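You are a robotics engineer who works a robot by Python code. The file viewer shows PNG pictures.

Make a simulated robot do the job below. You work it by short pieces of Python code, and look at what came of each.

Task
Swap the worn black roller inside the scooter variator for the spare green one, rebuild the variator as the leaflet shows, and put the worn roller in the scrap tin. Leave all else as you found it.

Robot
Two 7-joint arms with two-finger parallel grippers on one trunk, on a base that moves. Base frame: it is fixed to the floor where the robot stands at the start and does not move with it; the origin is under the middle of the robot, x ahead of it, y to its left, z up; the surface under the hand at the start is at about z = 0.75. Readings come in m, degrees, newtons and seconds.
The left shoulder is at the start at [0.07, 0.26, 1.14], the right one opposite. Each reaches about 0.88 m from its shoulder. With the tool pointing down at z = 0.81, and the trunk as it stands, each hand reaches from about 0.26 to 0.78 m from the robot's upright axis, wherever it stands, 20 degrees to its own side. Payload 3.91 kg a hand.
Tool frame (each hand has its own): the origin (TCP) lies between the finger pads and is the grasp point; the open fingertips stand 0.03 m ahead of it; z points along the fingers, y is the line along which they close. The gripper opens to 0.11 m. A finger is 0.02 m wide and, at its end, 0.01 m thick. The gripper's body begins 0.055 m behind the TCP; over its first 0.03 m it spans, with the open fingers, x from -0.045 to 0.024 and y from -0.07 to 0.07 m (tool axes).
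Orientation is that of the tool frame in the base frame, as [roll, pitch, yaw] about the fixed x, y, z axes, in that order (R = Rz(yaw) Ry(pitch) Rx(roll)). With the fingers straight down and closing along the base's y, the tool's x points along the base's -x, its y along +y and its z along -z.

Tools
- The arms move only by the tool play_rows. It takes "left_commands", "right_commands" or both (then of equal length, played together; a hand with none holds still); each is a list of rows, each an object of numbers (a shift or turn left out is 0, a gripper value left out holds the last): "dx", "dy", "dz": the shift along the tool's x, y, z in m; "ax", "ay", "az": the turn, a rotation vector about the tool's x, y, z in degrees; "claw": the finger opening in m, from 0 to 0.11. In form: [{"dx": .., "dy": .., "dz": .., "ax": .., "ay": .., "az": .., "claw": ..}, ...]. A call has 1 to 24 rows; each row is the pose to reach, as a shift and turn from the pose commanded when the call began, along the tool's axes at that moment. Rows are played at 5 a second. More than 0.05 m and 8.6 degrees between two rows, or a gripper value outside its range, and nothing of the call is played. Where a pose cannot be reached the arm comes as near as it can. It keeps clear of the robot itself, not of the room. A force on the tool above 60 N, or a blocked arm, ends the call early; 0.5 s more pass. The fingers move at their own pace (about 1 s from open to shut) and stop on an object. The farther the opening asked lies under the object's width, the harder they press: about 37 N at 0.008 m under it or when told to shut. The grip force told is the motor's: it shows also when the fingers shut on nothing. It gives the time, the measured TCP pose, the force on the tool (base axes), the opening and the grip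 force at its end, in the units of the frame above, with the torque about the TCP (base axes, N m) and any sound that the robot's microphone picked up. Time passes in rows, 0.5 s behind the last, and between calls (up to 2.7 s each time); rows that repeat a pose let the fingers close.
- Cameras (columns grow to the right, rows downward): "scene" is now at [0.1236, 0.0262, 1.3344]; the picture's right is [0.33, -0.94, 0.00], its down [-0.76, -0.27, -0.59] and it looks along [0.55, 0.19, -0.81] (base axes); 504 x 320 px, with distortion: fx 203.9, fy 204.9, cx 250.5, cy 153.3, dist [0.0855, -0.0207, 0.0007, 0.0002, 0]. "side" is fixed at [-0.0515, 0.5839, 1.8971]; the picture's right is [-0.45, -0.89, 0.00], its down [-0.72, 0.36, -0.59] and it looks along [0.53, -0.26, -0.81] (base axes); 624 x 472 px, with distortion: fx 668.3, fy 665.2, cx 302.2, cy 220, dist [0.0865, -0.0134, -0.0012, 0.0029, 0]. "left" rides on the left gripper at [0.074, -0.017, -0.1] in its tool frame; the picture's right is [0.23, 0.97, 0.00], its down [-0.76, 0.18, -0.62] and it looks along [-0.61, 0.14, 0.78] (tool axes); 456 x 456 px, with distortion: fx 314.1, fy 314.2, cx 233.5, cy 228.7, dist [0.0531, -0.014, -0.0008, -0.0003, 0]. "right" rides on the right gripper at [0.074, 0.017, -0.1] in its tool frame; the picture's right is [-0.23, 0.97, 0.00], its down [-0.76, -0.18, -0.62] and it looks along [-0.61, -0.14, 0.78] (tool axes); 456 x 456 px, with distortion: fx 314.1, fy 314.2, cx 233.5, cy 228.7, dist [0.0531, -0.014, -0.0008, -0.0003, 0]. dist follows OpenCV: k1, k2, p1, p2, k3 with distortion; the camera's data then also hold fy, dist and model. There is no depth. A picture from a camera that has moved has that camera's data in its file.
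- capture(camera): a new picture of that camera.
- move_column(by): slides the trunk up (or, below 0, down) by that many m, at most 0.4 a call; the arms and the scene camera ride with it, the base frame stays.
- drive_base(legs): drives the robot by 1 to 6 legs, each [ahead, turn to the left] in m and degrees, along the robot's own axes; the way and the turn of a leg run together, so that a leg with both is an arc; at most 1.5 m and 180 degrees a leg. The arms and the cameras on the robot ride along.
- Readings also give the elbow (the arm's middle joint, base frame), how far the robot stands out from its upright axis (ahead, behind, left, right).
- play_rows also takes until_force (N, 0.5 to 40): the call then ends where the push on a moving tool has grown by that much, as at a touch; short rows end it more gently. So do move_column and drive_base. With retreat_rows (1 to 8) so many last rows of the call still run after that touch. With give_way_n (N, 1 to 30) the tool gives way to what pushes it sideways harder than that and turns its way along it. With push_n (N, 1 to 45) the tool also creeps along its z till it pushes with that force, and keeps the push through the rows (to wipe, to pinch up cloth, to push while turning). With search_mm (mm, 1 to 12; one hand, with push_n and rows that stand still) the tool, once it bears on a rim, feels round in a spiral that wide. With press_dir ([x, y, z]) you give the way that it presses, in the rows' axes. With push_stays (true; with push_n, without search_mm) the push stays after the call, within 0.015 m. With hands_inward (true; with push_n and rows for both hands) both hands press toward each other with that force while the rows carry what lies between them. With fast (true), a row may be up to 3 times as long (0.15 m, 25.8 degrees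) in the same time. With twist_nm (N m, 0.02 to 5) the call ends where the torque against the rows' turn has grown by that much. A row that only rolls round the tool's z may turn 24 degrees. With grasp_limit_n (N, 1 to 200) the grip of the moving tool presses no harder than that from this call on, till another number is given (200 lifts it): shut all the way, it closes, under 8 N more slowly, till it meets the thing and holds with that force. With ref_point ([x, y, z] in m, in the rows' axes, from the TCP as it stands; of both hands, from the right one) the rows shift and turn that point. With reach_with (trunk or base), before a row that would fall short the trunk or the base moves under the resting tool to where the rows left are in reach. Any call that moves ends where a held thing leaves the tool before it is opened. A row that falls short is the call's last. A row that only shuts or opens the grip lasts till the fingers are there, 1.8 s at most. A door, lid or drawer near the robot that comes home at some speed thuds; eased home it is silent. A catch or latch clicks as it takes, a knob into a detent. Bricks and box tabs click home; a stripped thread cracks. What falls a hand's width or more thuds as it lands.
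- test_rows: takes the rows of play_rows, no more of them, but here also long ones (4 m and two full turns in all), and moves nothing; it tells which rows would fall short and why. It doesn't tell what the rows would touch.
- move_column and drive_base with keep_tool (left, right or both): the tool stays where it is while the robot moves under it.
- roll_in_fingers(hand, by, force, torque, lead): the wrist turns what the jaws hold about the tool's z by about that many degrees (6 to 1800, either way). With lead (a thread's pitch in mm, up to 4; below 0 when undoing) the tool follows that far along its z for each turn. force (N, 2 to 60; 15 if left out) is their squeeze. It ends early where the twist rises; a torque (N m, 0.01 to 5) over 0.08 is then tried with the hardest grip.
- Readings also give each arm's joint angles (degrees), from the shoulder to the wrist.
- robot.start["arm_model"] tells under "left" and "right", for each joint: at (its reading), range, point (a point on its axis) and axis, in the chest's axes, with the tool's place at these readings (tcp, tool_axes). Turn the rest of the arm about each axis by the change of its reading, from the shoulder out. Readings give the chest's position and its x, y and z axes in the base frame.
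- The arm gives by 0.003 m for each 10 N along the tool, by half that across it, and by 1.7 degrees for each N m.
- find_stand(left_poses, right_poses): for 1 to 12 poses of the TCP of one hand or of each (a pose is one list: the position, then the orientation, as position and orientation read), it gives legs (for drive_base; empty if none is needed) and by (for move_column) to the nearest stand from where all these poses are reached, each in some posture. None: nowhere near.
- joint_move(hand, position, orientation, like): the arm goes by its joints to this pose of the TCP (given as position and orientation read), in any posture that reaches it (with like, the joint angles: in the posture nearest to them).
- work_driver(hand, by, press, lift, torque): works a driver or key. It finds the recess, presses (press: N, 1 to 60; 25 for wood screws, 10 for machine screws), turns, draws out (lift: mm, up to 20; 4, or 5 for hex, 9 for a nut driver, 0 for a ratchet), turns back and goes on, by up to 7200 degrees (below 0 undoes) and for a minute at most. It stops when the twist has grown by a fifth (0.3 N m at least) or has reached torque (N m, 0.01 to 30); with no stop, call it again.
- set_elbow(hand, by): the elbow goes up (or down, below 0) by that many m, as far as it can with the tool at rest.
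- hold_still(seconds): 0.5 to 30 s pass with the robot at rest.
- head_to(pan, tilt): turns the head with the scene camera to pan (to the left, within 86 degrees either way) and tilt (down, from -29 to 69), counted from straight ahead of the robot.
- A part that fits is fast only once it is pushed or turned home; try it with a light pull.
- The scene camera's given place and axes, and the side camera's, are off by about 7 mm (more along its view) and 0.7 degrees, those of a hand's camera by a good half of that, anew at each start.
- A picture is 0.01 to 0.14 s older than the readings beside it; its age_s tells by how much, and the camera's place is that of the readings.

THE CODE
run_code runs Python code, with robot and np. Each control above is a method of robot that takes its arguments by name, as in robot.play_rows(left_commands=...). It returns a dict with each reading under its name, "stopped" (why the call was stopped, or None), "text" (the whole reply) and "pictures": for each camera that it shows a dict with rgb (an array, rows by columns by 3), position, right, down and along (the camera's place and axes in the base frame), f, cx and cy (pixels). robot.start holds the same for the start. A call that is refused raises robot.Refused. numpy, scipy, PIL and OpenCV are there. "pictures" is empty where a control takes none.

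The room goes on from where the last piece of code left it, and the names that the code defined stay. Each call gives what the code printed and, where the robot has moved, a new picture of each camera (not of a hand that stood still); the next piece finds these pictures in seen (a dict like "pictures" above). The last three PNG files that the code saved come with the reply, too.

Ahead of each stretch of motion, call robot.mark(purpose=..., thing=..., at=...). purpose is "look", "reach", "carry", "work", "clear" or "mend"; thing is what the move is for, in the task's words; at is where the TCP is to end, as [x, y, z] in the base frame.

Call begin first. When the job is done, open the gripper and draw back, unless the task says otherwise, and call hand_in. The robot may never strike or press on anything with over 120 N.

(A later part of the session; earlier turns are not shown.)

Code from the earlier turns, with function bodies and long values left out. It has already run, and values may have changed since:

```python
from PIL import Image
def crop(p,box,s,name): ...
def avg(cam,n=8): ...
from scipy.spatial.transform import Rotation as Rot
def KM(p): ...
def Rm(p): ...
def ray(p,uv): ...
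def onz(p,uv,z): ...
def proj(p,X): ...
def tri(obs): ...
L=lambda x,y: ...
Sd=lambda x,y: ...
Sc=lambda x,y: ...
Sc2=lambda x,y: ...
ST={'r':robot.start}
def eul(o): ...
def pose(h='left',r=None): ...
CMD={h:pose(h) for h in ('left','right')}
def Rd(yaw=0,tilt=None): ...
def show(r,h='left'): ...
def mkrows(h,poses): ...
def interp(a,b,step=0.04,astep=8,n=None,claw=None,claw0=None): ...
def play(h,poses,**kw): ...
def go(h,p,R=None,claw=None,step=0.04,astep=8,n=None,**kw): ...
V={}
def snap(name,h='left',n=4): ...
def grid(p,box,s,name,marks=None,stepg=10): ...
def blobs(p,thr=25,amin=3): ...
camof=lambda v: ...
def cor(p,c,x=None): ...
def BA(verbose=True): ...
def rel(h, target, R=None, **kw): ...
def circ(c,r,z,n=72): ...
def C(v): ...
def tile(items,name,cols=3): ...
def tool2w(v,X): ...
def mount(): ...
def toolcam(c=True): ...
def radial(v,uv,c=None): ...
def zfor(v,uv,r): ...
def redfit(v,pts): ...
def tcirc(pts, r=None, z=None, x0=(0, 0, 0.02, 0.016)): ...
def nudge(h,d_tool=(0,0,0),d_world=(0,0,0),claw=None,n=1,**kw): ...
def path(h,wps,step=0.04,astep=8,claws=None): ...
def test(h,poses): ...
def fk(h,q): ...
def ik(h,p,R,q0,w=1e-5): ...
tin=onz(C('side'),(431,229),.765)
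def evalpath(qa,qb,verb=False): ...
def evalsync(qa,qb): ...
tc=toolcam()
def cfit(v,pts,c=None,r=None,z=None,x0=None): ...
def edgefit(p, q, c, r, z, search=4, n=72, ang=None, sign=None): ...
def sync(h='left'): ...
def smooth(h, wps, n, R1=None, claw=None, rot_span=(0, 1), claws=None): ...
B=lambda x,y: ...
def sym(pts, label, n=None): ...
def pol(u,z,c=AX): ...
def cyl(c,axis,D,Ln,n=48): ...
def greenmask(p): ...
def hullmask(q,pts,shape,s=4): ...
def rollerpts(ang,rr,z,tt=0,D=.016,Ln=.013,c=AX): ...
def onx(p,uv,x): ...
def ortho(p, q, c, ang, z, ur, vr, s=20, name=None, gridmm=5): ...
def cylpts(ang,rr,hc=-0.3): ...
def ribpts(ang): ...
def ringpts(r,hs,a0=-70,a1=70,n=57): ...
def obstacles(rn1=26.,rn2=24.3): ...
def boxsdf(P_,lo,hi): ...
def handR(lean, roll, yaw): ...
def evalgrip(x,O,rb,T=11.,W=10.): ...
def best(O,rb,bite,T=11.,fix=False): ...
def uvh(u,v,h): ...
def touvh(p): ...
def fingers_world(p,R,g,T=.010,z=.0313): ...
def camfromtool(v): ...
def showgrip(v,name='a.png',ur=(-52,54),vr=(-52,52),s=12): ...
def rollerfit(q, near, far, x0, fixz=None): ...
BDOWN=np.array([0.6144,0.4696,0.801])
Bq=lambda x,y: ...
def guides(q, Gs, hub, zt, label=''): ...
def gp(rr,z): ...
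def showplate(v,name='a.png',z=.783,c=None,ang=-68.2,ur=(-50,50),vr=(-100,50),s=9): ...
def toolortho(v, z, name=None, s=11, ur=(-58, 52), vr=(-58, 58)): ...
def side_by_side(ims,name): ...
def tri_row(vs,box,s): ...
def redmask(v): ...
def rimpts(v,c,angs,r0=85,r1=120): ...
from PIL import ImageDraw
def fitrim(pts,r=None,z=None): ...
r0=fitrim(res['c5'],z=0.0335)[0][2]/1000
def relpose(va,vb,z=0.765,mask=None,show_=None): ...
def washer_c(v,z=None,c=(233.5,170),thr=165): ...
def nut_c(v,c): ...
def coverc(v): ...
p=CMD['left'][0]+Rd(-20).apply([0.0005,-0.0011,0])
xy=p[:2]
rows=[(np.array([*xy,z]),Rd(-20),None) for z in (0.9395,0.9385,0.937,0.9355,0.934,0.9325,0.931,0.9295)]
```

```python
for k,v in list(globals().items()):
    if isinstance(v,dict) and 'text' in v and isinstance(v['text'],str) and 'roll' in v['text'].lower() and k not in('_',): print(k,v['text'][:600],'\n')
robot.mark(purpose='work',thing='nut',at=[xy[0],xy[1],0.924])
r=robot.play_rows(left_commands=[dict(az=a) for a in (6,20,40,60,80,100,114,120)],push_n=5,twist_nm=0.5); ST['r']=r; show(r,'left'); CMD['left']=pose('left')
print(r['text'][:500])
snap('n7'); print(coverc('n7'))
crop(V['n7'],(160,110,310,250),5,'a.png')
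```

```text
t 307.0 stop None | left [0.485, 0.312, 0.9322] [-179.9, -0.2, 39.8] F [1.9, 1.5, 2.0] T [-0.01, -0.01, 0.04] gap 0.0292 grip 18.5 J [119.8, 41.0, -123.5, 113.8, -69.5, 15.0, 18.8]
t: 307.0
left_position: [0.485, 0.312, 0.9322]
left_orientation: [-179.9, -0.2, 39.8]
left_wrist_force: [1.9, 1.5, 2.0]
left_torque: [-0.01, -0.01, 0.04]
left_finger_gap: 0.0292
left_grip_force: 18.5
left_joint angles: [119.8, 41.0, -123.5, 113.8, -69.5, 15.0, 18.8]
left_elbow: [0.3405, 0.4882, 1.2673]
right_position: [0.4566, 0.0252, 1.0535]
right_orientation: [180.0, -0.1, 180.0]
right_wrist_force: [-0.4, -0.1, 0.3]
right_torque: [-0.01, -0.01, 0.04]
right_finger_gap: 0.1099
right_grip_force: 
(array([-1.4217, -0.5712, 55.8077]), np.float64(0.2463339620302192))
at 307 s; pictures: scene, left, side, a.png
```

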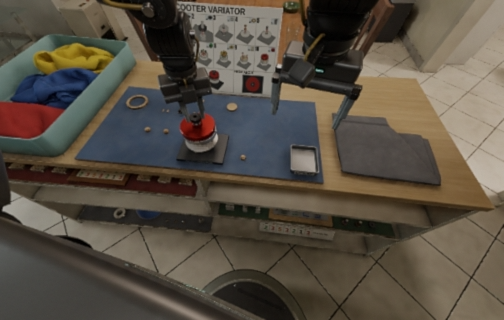

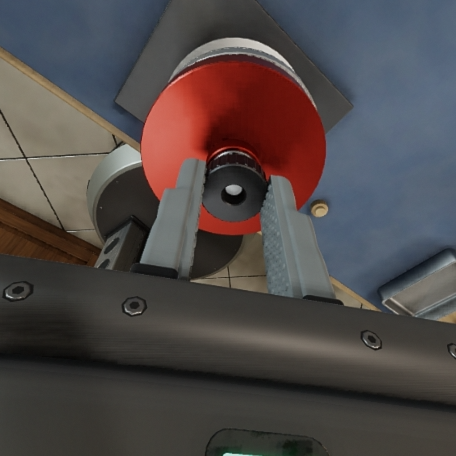

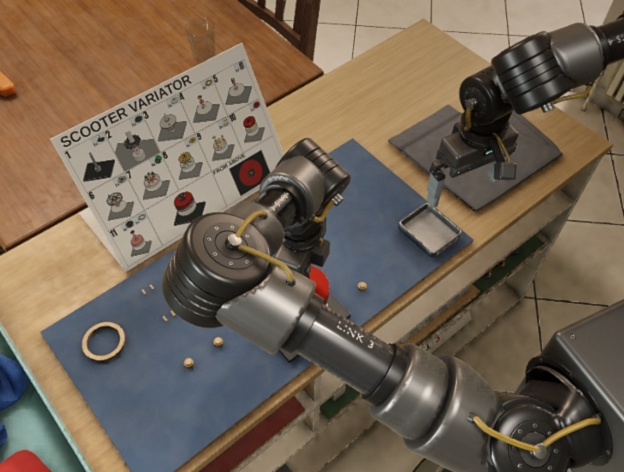

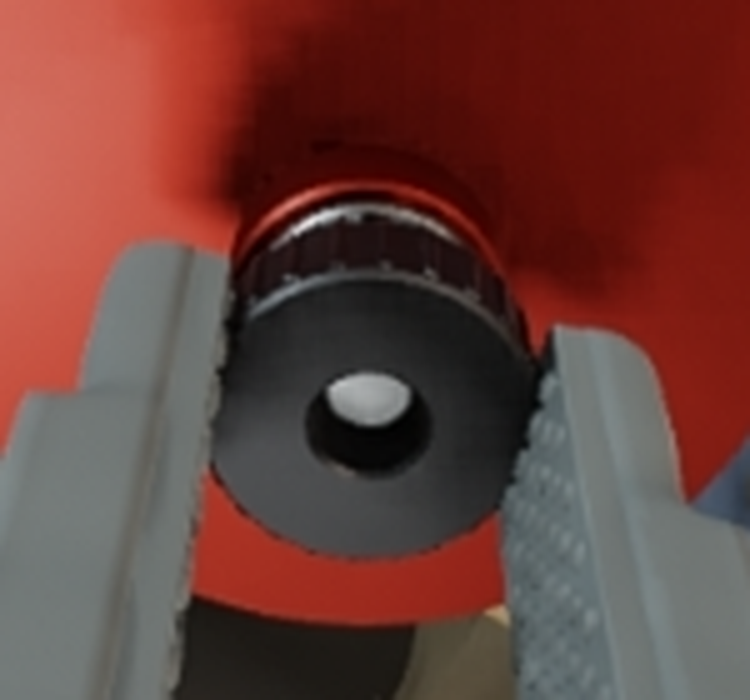

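```python
robot.mark(purpose='work',thing='nut',at=[0.4855,0.3118,0.924])
r=robot.roll_in_fingers(hand='left',by=1800,force=18,torque=0.7,lead=2); ST['r']=r; show(r,'left'); CMD['left']=pose('left')
print({k:v for k,v in r.items() if k not in('pictures','text') and not k.startswith(('left_','right_'))})
print(r['text'][-900:])
snap('n8'); print(coverc('n8'))
side_by_side([Image.fromarray(V[k]['rgb']).crop((160,120,310,260)).resize((675,630),Image.LANCZOS) for k in ['v3','n8']],'a.png')
```

```text
t 366.9 stop None | left [0.4864, 0.3126, 0.9253] [-179.9, 0.5, -130.1] F [-1.0, -0.4, -0.6] T [0.0, -0.01, 0.01] gap 0.0449 grip 0.1 J [108.0, 44.5, -105.0, 112.8, -83.2, 10.4, -152.8]
{'stopped': None, 't': 366.9, 'trunk travel left (down, up)': [-0.642, 0.298], 'robot x, y, heading': [-0.0034, -0.0011, -0.0], 'stands out': [0.544, 0.284, 0.577, 0.323], 'chest position': [0.0008, 0.0002, 1.1313], 'chest axes': [[1.0, 0.0, -0.0002], [0.0, 1.0, -0.0002], [0.0002, 0.0002, 1.0]], 'head pan, tilt': [19.4, 54.1], 'fingers rolled': 1070.0, 'strokes': 7}
ce: [-1.0, -0.4, -0.6]
left_mean force: [-0.01, -0.15, 0.18]
left_torque: [0.0, -0.01, 0.01]
left_finger_gap: 0.0449
left_grip_force: 0.1
left_joint angles: [108.0, 44.5, -105.0, 112.8, -83.2, 10.4, -152.8]
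left_elbow: [0.3503, 0.5031, 1.2154]
right_position: [0.4565, 0.0253, 1.0536]
right_orientation: [180.0, -0.1, 180.0]
right_wrist_force: [0.2, -0.6, -0.1]
right_mean force: [-0.15, 0.08, 0.06]
right_torque: [0.0, 0.0, -0.03]
right_finger_gap: 0.1099
right_grip_force: 0.1
right_joint angles: [125.1, -3.1, -101.7, 93.3, -74.0, 34.2, -172.4]
right_elbow: [0.3796, -0.208, 1.3442]
trunk travel left (down, up): [-0.642, 0.298]
robot x, y, heading: [-0.0034, -0.0011, -0.0]
stands out: [0.544, 0.284, 0.577, 0.323]
chest position: [0.0008, 0.0002, 1.1313]
chest axes: [[1.0, 0.0, -0.0002], [0.0, 1.0, -0.0002], [0.0002, 0.0002, 1.0]]
head pan, tilt: [19.4, 54.1]
fingers rolled: 1070.0
strokes: 7
(array([ 0.5359,  0.0076, 49.4673]), np.float64(0.21305963330848338))
at 367 s; pictures: scene, left, side, a.png
```

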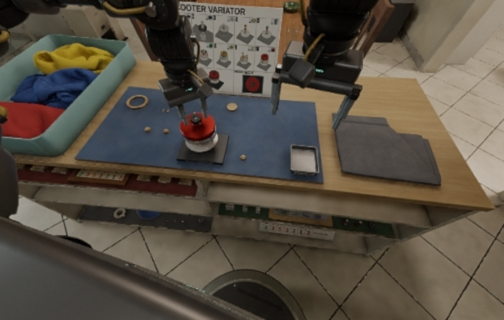

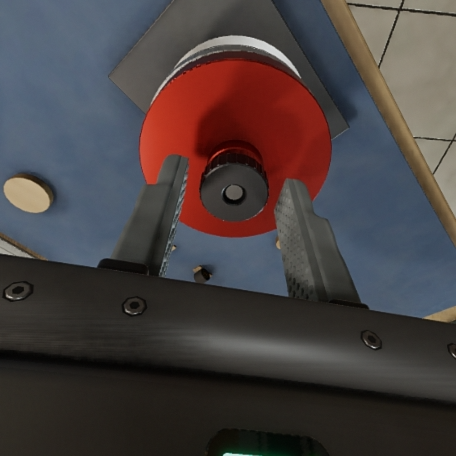

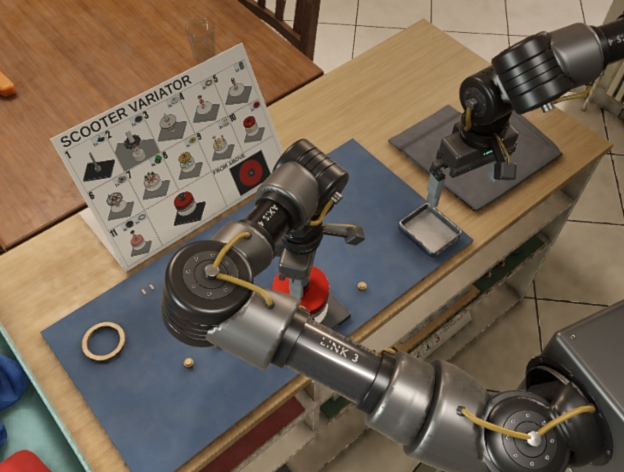

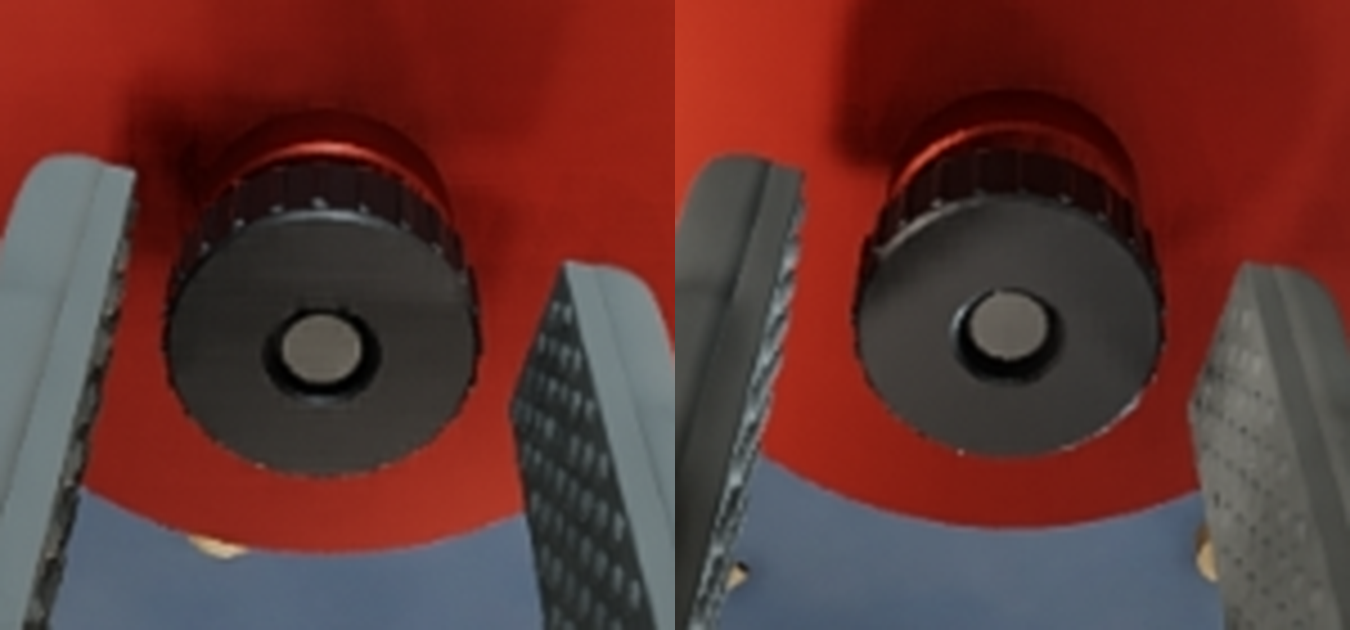

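```python
print(r['text'][:400])
def zoom(v,box=(195,150,275,230),s=8): return Image.fromarray(V[v]['rgb']).crop(box).resize(((box[2]-box[0])*s,(box[3]-box[1])*s),Image.BICUBIC).point(lambda x:min(255,int(255*(x/160)**0.8)))
side_by_side([zoom('v3'),zoom('n8')],'a.png')
print(coverc('v3'))
```

```text
t: 366.9
left_position: [0.4864, 0.3126, 0.9253]
left_orientation: [-179.9, 0.5, -130.1]
left_wrist_force: [-1.0, -0.4, -0.6]
left_mean force: [-0.01, -0.15, 0.18]
left_torque: [0.0, -0.01, 0.01]
left_finger_gap: 0.0449
left_grip_force: 0.1
left_joint angles: [108.0, 44.5, -105.0, 112.8, -83.2, 10.4, -152.8]
left_elbow: [0.3503, 0.5031, 1.2154]
right_position: [0.4565, 0.0253, 1.0536]
right_orient
(array([-0.1703, -1.3614, 46.4085]), np.float64(0.715426854227959))
at 367 s; pictures: a.png
```

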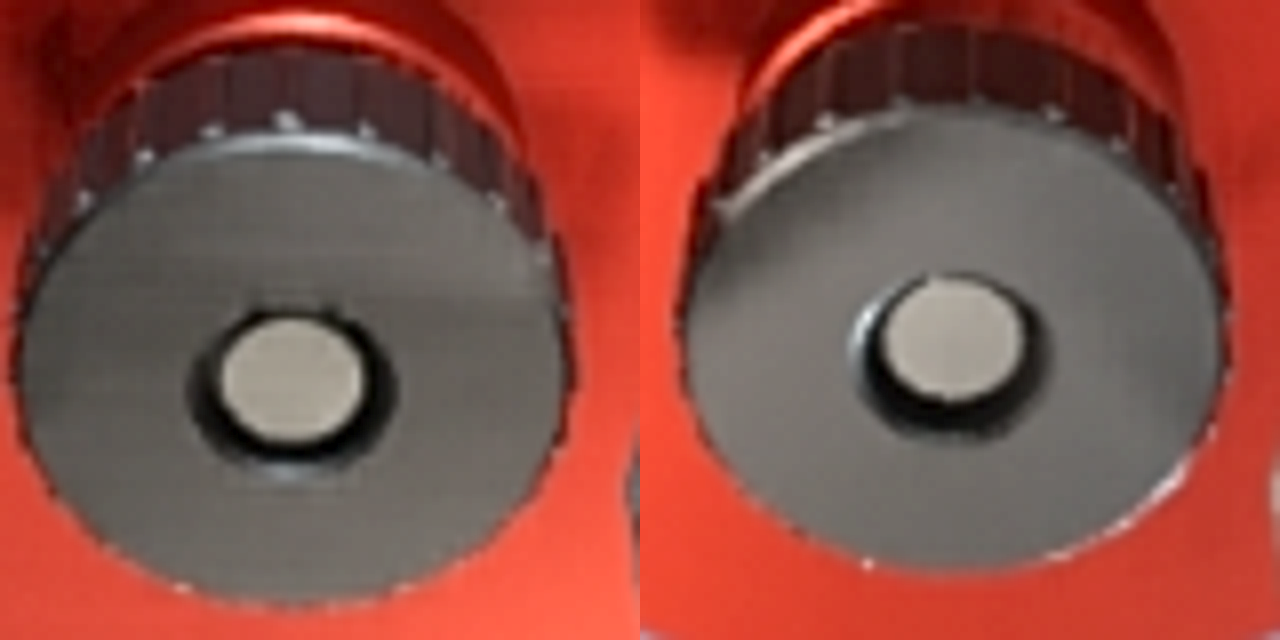

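```python
r=robot.roll_in_fingers(hand='left',by=720,force=18,torque=0.7,lead=2); ST['r']=r; show(r,'left'); CMD['left']=pose('left')
print({k:v for k,v in r.items() if k not in('pictures','text') and not k.startswith(('left_','right_'))})
snap('n9'); print(coverc('n9'))
side_by_side([zoom('v3'),zoom('n9')],'a.png')
```

```text
t 401.1 stop it turns too hard, or the strokes slip, at about 0.62 N m | left [0.4855, 0.3133, 0.9241] [179.9, 0.1, -73.2] F [0.3, -0.6, -0.2] T [-0.01, 0.02, 0.01] gap 0.0449 grip 0.1 J [106.4, 44.7, -102.9, 112.3, -84.6, 10.3, -96.4]
{'stopped': 'it turns too hard, or the strokes slip, at about 0.62 N m', 't': 401.1, 'trunk travel left (down, up)': [-0.642, 0.298], 'robot x, y, heading': [-0.0034, -0.0011, -0.0], 'stands out': [0.547, 0.284, 0.577, 0.323], 'chest position': [0.0008, 0.0002, 1.1313], 'chest axes': [[1.0, 0.0, -0.0002], [0.0, 1.0, -0.0002], [0.0002, 0.0002, 1.0]], 'head pan, tilt': [19.4, 54.1], 'fingers rolled': 285.0, 'strokes': 4}
(array([-0.1341,  0.3639, 49.062 ]), np.float64(0.16688364731762717))
at 401 s; pictures: scene, left, side, a.png
```

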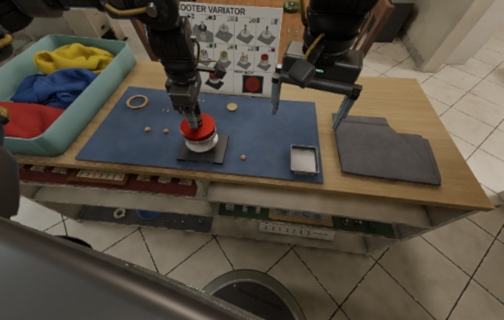

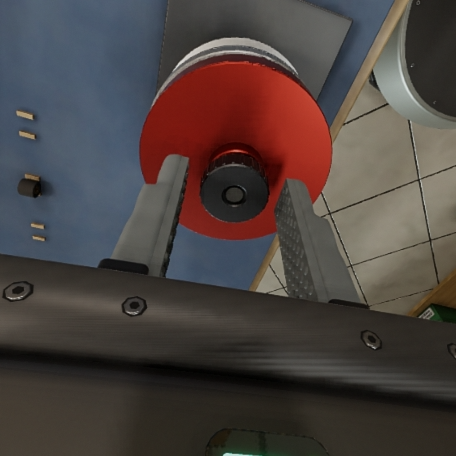

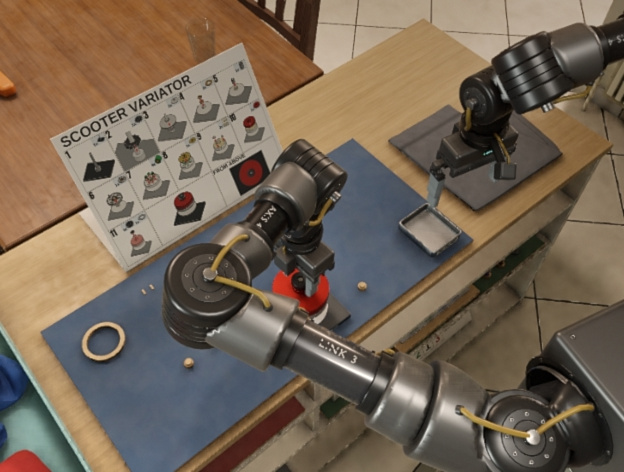

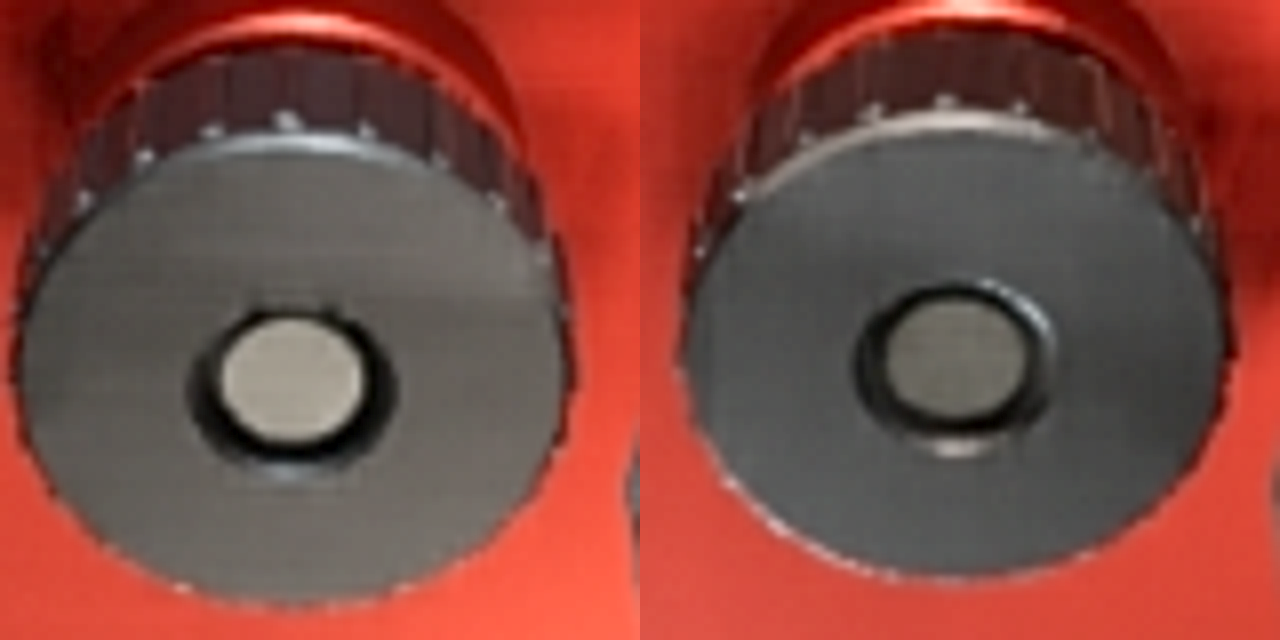

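```python
for k in ['k%d'%i for i in range(1,10)]+['g%d'%i for i in range(1,8)]: print(k,V[k]['tp'],V[k]['tR'].as_euler('xyz',degrees=True).round(1)[2],V[k]['gap'])
print(onz(C('n9'),(30,187),0.771), onz(V['n9'],(30,187),0.771), BDOWN, tin)
crop(V['n9'],(0,150,70,225),8,'a.png')
side_by_side([Image.fromarray(V[k]['rgb']).crop((160,110,310,260)).resize((450,450),Image.LANCZOS) for k in ['k8','k9','g2']],'b.png')
```

```text
k1 [0.4909 0.2868 0.9385] 103.5 0.0183
k2 [0.4913 0.2828 0.9094] 99.4 0.0146
k3 [0.49   0.2822 0.8923] 99.4 0.0146
k4 [0.4931 0.2812 0.8904] 99.3 0.0145
k5 [0.4934 0.2817 0.8842] 99.3 0.0146
k6 [0.4935 0.2815 0.8843] 99.3 0.0125
k7 [0.4916 0.2807 0.915 ] 99.3 0.0124
k8 [0.6143 0.4699 0.8202] 103.4 0.0124
k9 [0.6144 0.4696 0.801 ] 103.4 0.0124
g1 [0.5997 0.5279 0.8121] 103.4 0.0232
g2 [0.6019 0.5285 0.8023] 103.3 0.0125
g3 [0.6016 0.5286 0.8153] 103.3 0.0124
g4 [0.493  0.2802 0.9137] 102.9 0.0124
g5 [0.4932 0.2822 0.8956] 102.9 0.0124
g6 [0.492 0.283 0.885] 102.9 0.0124
g7 [0.4909 0.2792 0.9399] 102.9 0.0164
[0.6111 0.4721 0.771 ] [0.6073 0.475  0.771 ] [0.6144 0.4696 0.801 ] [ 0.5457 -0.0226  0.765 ]
at 401 s; pictures: a.png, b.png
```

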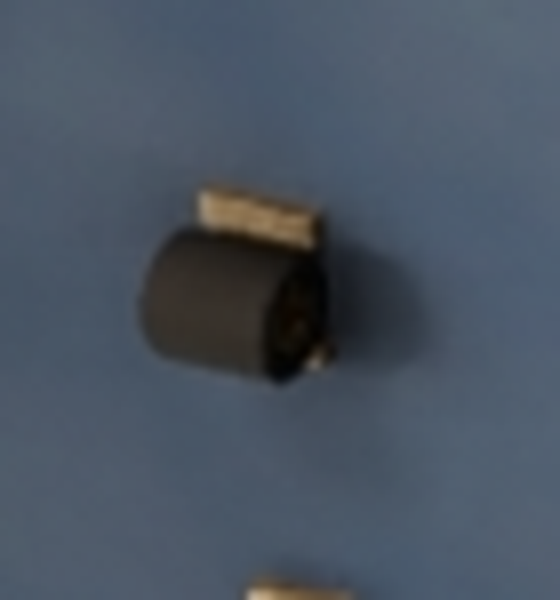

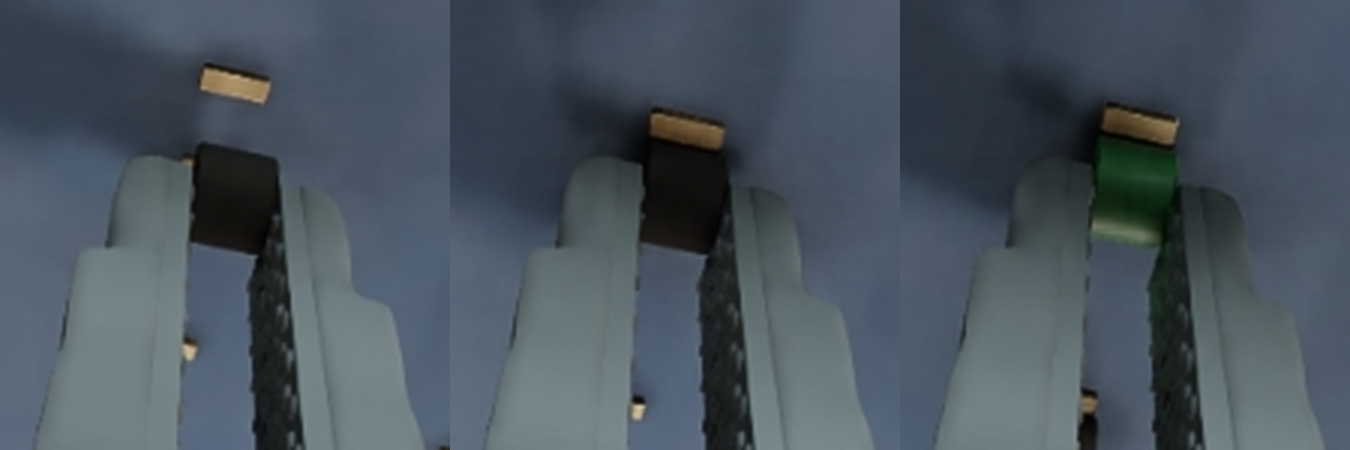

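```python
RB=Rd(103.5); B=np.array([0.6128,0.4738])
p0=CMD['left'][0]
robot.mark(purpose='clear',thing='nut',at=[p0[0],p0[1],0.955])
rows1=[(p0+np.array([0,0,dz]),CMD['left'][1],0.045) for dz in (0.005,0.016,0.030)]
sv=CMD['left']; CMD['left']=(rows1[-1][0],rows1[-1][1])
rows2=smooth('left',[(0.50,0.332,0.962),(0.555,0.402,0.94),(0.603,0.462,0.875),(B[0],B[1],0.830)],12,RB,claw=0.026)
rows2+=[(np.array([*B,z]),RB,0.026) for z in (0.823,0.819)]
CMD['left']=sv
t=robot.test_rows(left_commands=mkrows('left',rows1+rows2))['text']; print(t)
```

```text
every row is in reach
at 401 s; pictures: scene, side
```

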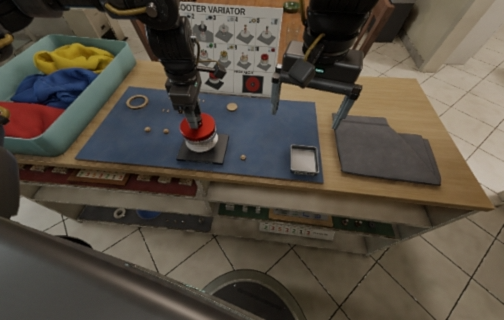

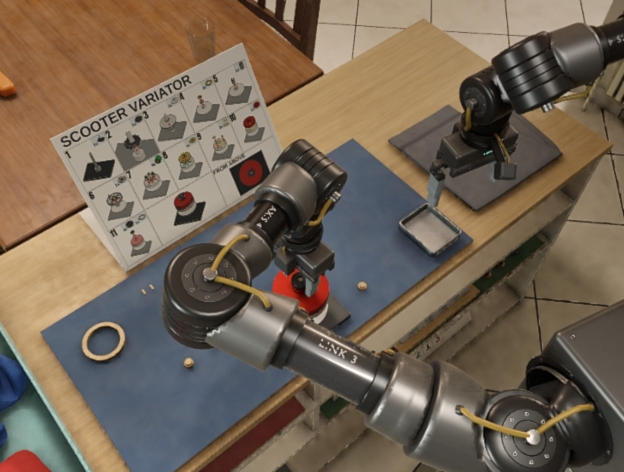

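```python
play('left',rows1)
robot.mark(purpose='reach',thing='worn black roller',at=[B[0],B[1],0.7995])
play('left',rows2)
snap('b1')
zt=V['b1']['tp'][2]-0.7695
grid(V['b1'],(190,120,280,210),8,'a.png',marks=None) if False else None
im=Image.fromarray(V['b1']['rgb']).crop((190,115,280,205)).resize((900,900),Image.BICUBIC).point(lambda x:min(255,int(255*(x/200)**0.7))); d=ImageDraw.Draw(im)
for y in (-0.0065-0.0005,0.0065-0.0005):
    t=np.linspace(0,2*np.pi,60); X=np.c_[0.008*np.cos(t),np.full(60,y),zt+0.008*np.sin(t)]
    uv=(proj(tc,X)+0.5-np.array([190,115]))*10; d.line([tuple(u) for u in uv],fill=(0,255,0))
im.save('a.png')
```

```text
t 402.2 stop None | left [0.486, 0.3115, 0.954] [179.9, 0.1, -73.2] F [-0.7, -0.3, -0.1] T [-0.02, 0.03, -0.04] gap 0.0449 grip 0.1 J [114.6, 43.5, -109.5, 112.4, -81.4, 15.5, -96.1]
t 405.4 stop None | left [0.6116, 0.472, 0.8198] [-179.7, -0.1, -76.6] F [1.0, -0.6, -1.3] T [0.01, 0.01, 0.01] gap 0.0259 grip 0.0 J [99.2, 38.4, -128.1, 61.1, -64.0, 21.4, -141.2]
at 405 s; pictures: scene, left, side, a.png
```

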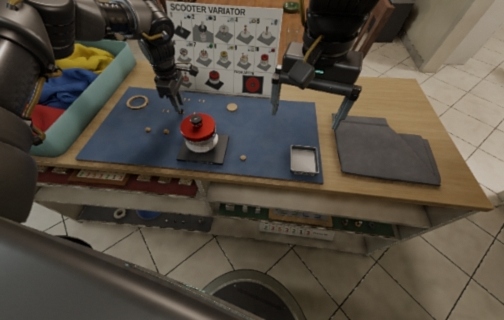

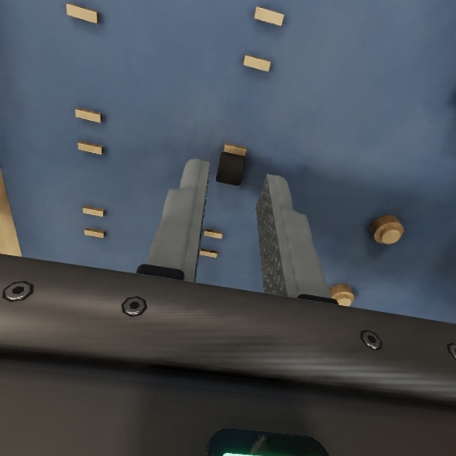

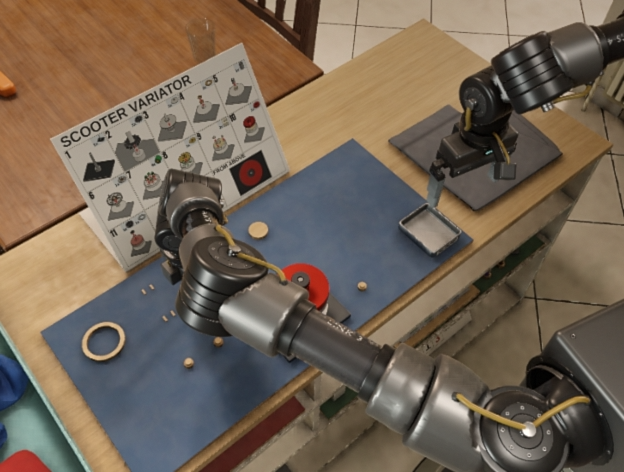

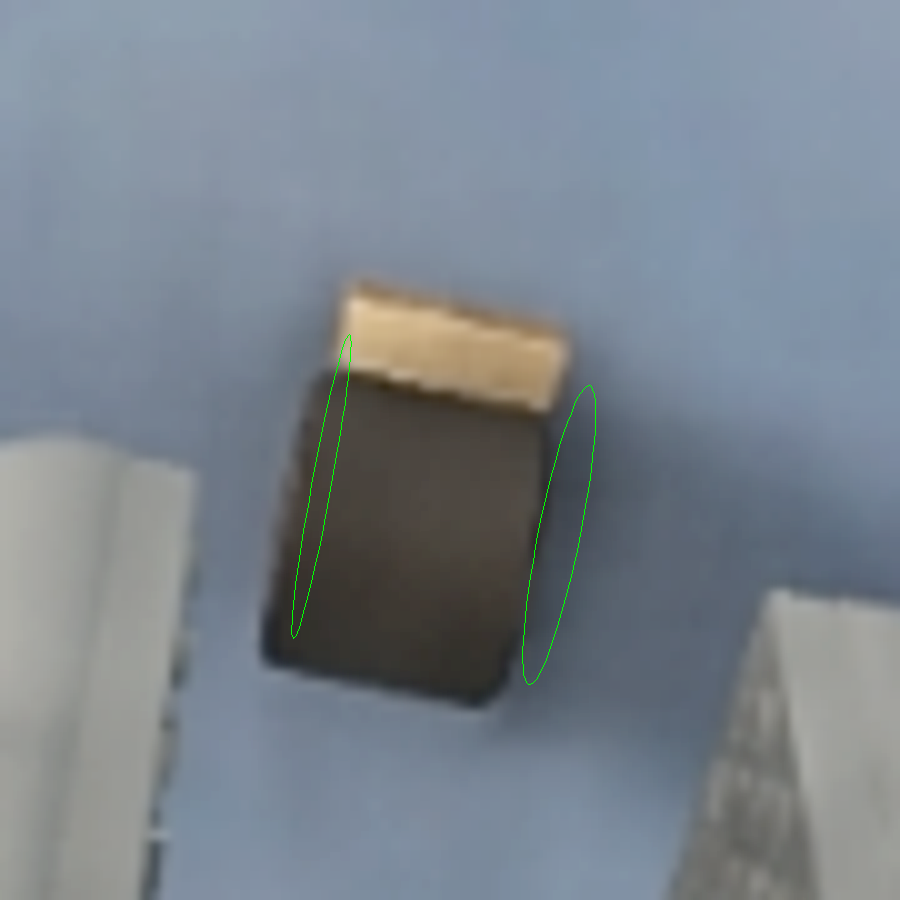

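```python
B=np.array([0.6130,0.4745])
rows=[(np.array([*B,z]),RB,0.024) for z in (0.811,0.804,0.7995,0.7975)]
play('left',rows,until_force=4)
if not ST['r']['stopped']:
    nudge('left',claw=0.0,n=1,grasp_limit_n=10)
snap('b2'); crop(V['b2'],(160,110,310,260),5,'a.png')
s=avg('side',6); sc=avg('scene',6); V['side9']=s; V['scene9']=sc
grid(s,(390,195,470,265),11,'b.png',stepg=10)
```

```text
t 406.7 stop None | left [0.6126, 0.4733, 0.7988] [-179.8, -0.2, -76.5] F [-0.3, -0.5, -0.2] T [0.02, -0.02, 0.01] gap 0.024 grip 0.1 J [96.5, 37.6, -128.2, 58.7, -62.0, 21.6, -141.6]
t 408.2 stop None | left [0.614, 0.4733, 0.7993] [-180.0, -0.1, -76.4] F [-0.7, 0.4, 0.4] T [-0.03, -0.02, -0.05] gap 0.0124 grip 10.2 J [96.4, 37.3, -128.4, 58.4, -62.1, 21.7, -141.6]
at 408 s; pictures: scene, left, side, a.png, b.png
```

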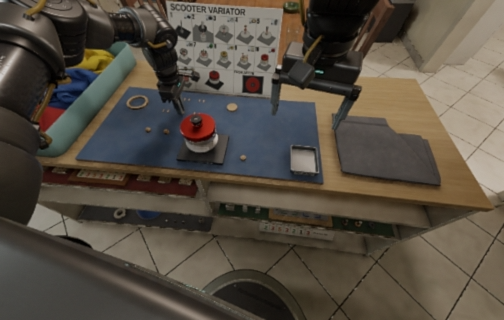

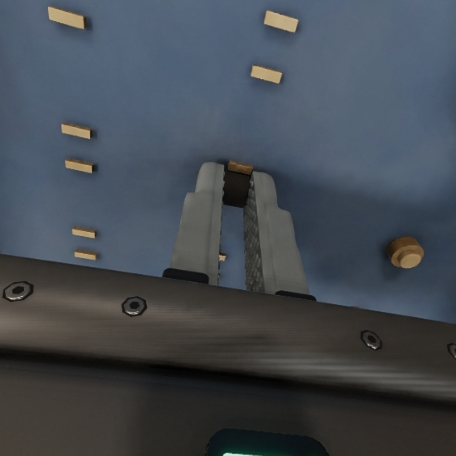

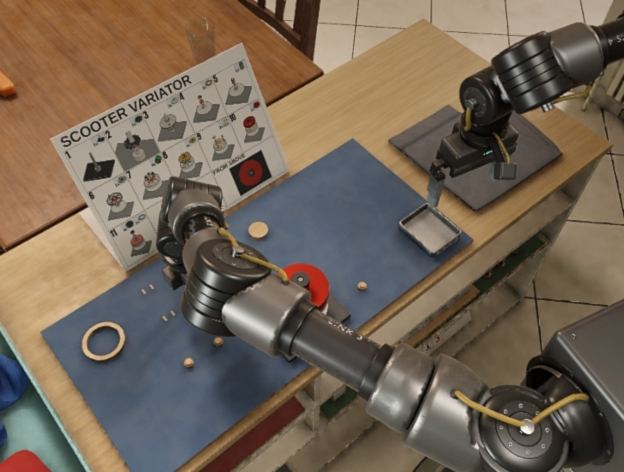

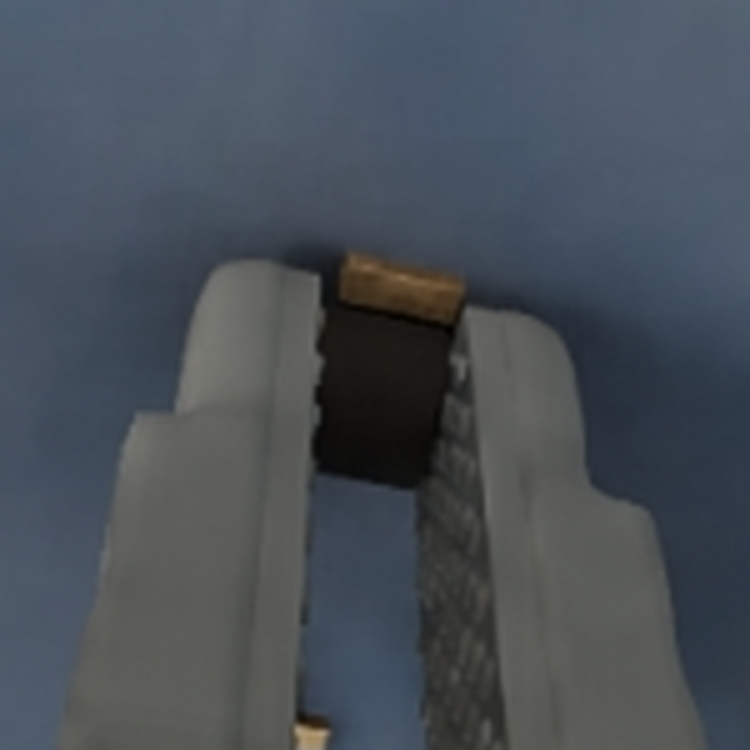

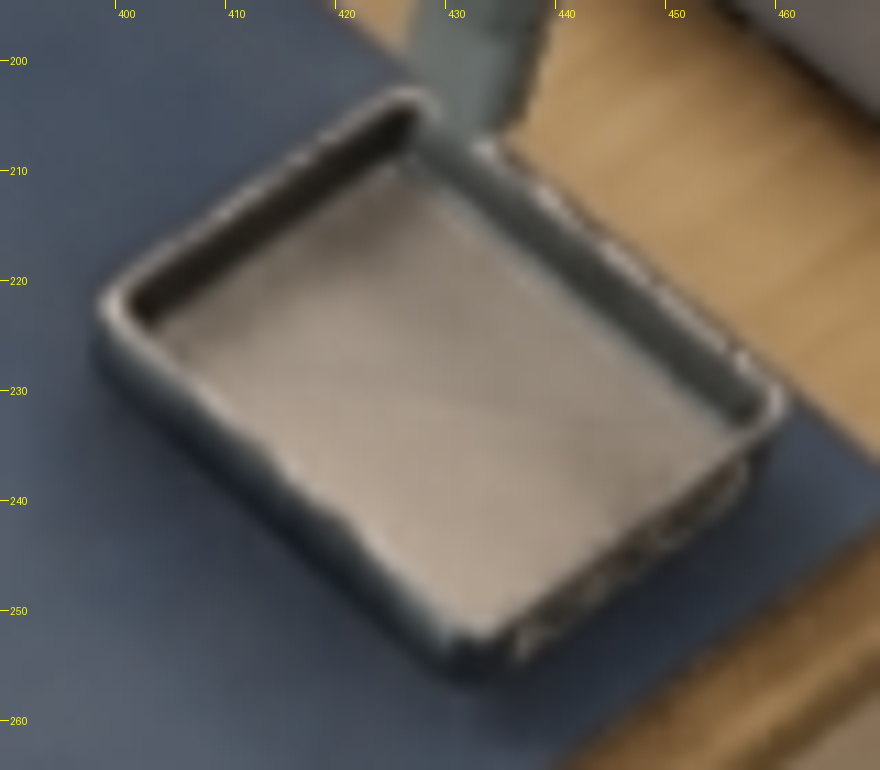

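```python
q=cor(s,'side')
cs=np.array([onz(q,u,0.779) for u in [(399,221.5),(426,202),(460,230.5),(431.5,252.5)]]); print(cs.round(4), cs.mean(0))
q2=cor(sc,'scene'); print(onz(q2,(303.5,159.5),0.775))
T_=cs.mean(0)[:2]
CMD['right']=pose('right'); print(CMD['right'][0])
n=22
L=smooth('left',[(0.613,0.4745,0.825),(0.622,0.44,0.90),(0.635,0.31,0.945),(0.605,0.13,0.925),(0.558,0.005,0.875),(T_[0],T_[1],0.838)],n,RB)
pr,Rr=CMD['right']; pe=np.array([0.42,-0.27,1.053])
Rw=[(pr+(pe-pr)*(0.5-0.5*np.cos(np.pi*min(1,i/12))),Rr,None) for i in range(1,n+1)]
for a,b in zip(L,Rw): print(a[0].round(3),b[0].round(3))
print(robot.test_rows(left_commands=mkrows('left',L),right_commands=mkrows('right',Rw))['text'])
```

```text
[[ 0.584   0.034   0.779 ]
 [ 0.6021 -0.0433  0.779 ]
 [ 0.5091 -0.0642  0.779 ]
 [ 0.4896  0.017   0.779 ]] [ 0.5462 -0.0141  0.779 ]
[ 0.5413 -0.0157  0.775 ]
[0.4564 0.0256 1.0536]
[0.613 0.474 0.801] [0.456 0.021 1.054]
[0.613 0.474 0.81 ] [0.454 0.006 1.054]
[0.613 0.474 0.825] [ 0.451 -0.018  1.054]
[0.614 0.471 0.847] [ 0.447 -0.048  1.053]
[0.617 0.46  0.874] [ 0.443 -0.084  1.053]
[0.622 0.442 0.898] [ 0.438 -0.122  1.053]
[0.626 0.418 0.915] [ 0.433 -0.16   1.053]
[0.63  0.381 0.931] [ 0.429 -0.196  1.053]
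[0.634 0.337 0.943] [ 0.425 -0.227  1.053]
[0.635 0.294 0.945] [ 0.422 -0.25   1.053]
[0.63  0.251 0.942] [ 0.421 -0.265  1.053]
[0.623 0.207 0.937] [ 0.42  -0.27   1.053]
[0.613 0.164 0.931] [ 0.42  -0.27   1.053]
[0.604 0.125 0.924] [ 0.42  -0.27   1.053]
[0.592 0.088 0.915] [ 0.42  -0.27   1.053]
[0.58  0.054 0.904] [ 0.42  -0.27   1.053]
[0.569 0.027 0.891] [ 0.42  -0.27   1.053]
[0.56  0.008 0.878] [ 0.42  -0.27   1.053]
[ 0.554 -0.003  0.864] [ 0.42  -0.27   1.053]
[ 0.549 -0.01   0.85 ] [ 0.42  -0.27   1.053]
[ 0.547 -0.013  0.841] [ 0.42  -0.27   1.053]
[ 0.546 -0.014  0.838] [ 0.42  -0.27   1.053]
right hand would fall short: row 8, 9, 10, 11, 12, 13, 14, 15, 16, 17, 18, 19, 20, 21, 22 (row 8: joint 3, 7 at its end (1 is at the shoulder); short by 0.007 m and 0.0 degrees; another posture of the arm reaches the last pose; with reach_with the robot looks for a place from which the rows are in reach)
at 408 s; pictures: scene, side
```

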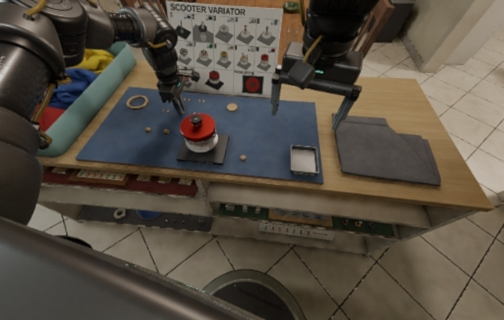

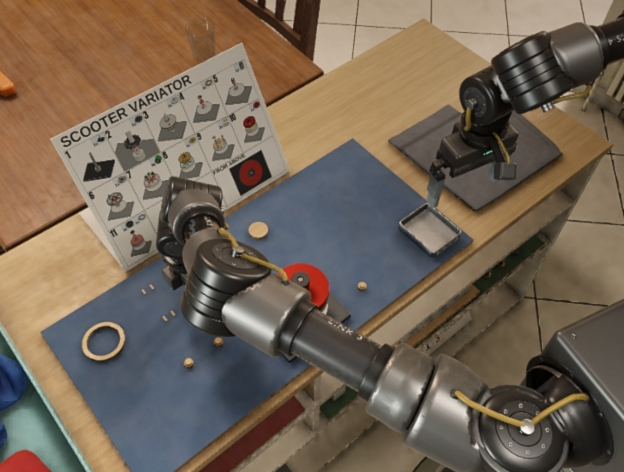

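```python
def rswing(pe,dyaw,m=12):
    out=[]
    for i in range(1,n+1):
        u=0.5-0.5*np.cos(np.pi*min(1,i/m)); out.append((pr+(np.array(pe)-pr)*u,Rot.from_euler('z',dyaw*u,degrees=True)*Rr,None))
    return out
for pe,dy in [((0.47,-0.25,1.053),-35),((0.47,-0.25,1.053),35),((0.52,-0.25,1.053),-35)]:
    Rw=rswing(pe,dy); print(pe,dy,robot.test_rows(left_commands=mkrows('left',L),right_commands=mkrows('right',Rw))['text'])
```

```text
(0.47, -0.25, 1.053) -35 every row is in reach
(0.47, -0.25, 1.053) 35 right hand would fall short: row 6, 7, 8, 9, 10, 11, 12, 13, 14, 15, 16, 17, 18, 19, 20, 21, 22 (row 6: joint 3, 7 at its end (1 is at the shoulder); short by 0.036 m and 5.0 degrees; another posture of the arm reaches the last pose; with reach_with the robot looks for a place from which the rows are in reach)
(0.52, -0.25, 1.053) -35 every row is in reach
at 408 s; pictures: scene, side
```

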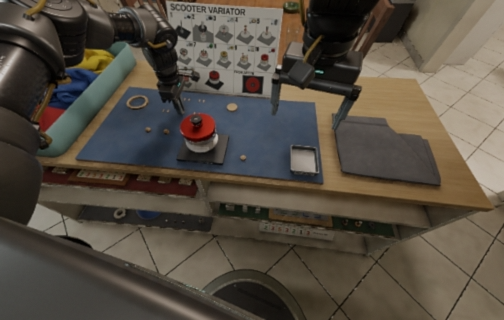

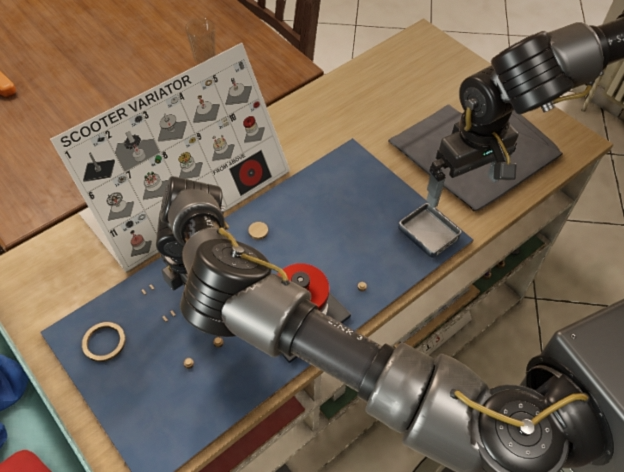

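```python
Rw=rswing((0.47,-0.25,1.053),-35)
robot.mark(purpose='carry',thing='worn black roller',at=[T_[0],T_[1],0.80])
r=robot.play_rows(left_commands=mkrows('left',L),right_commands=mkrows('right',Rw)); ST['r']=r; show(r,'left'); show(r,'right')
if r['stopped']: CMD['left']=pose('left'); CMD['right']=pose('right')
else: CMD['left']=(L[-1][0],RB); CMD['right']=(Rw[-1][0],Rw[-1][1])
snap('b3'); crop(V['b3'],(80,20,400,300),3,'a.png')
```

```text
t 413.0 stop None | left [0.546, -0.0148, 0.8377] [-179.9, 0.0, -76.4] F [-0.2, 0.2, 0.1] T [-0.01, -0.03, -0.03] gap 0.0124 grip 10.2 J [99.5, -7.2, -114.9, 73.3, -67.4, 16.1, -84.7]
t 413.0 stop None | right [0.4718, -0.2501, 1.0537] [180.0, -0.1, 144.9] F [-0.1, -0.3, -0.4] T [0.01, 0.02, -0.01] gap 0.1099 grip 0.1 J [134.9, 32.5, -120.2, 114.4, -71.2, 32.0, -157.7]
at 413 s; pictures: scene, right, left, side, a.png
```

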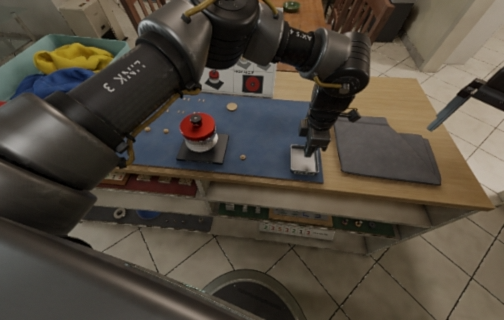

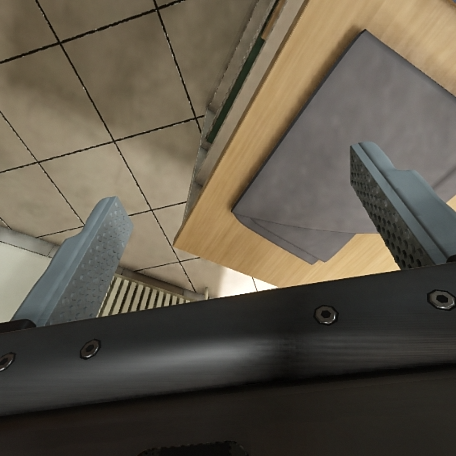

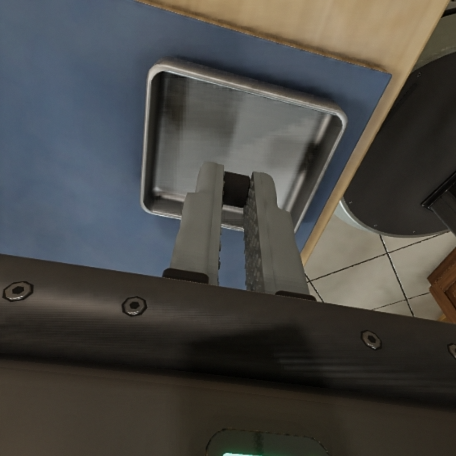

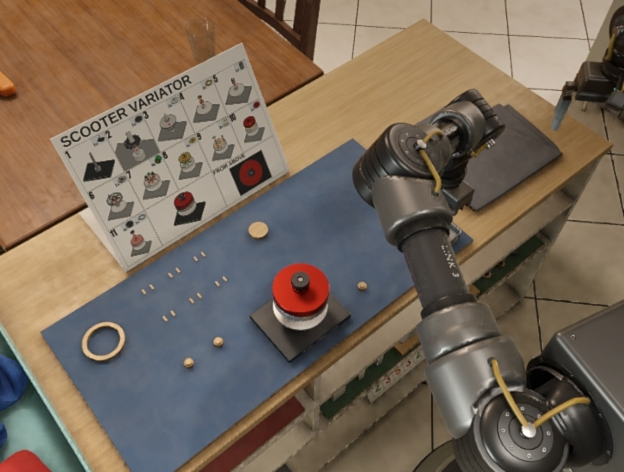

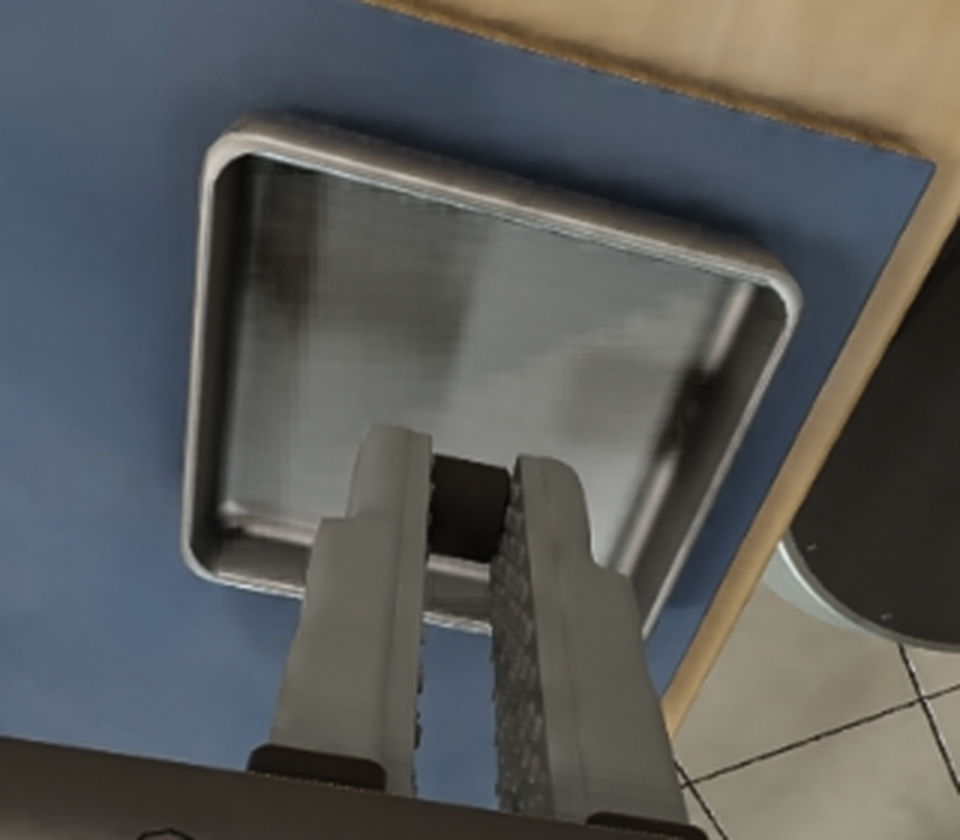

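```python
print(onz(tc,(237,150),0.074))
rows=[(np.array([*T_,z]),RB,None) for z in (0.828,0.818,0.810,0.806,0.8035,0.8015,0.7995,0.7975,0.796)]
play('left',rows,until_force=2.5)
snap('b4')
```

```text
[-0.0013  0.002   0.074 ]
t 415.6 stop stopped in row 8 (left hand): the force on the tool changed by as much as was asked; the commanded pose now lies on the row's line, as far along as the tool got | left [0.5471, -0.0158, 0.8019] [-179.9, -0.1, -76.4] F [0.3, 0.3, 1.2] T [-0.05, 0.0, 0.01] gap 0.0123 grip 10.5 J [95.7, -7.9, -117.0, 71.2, -65.3, 13.9, -85.6]
at 416 s; pictures: scene, left, side
```

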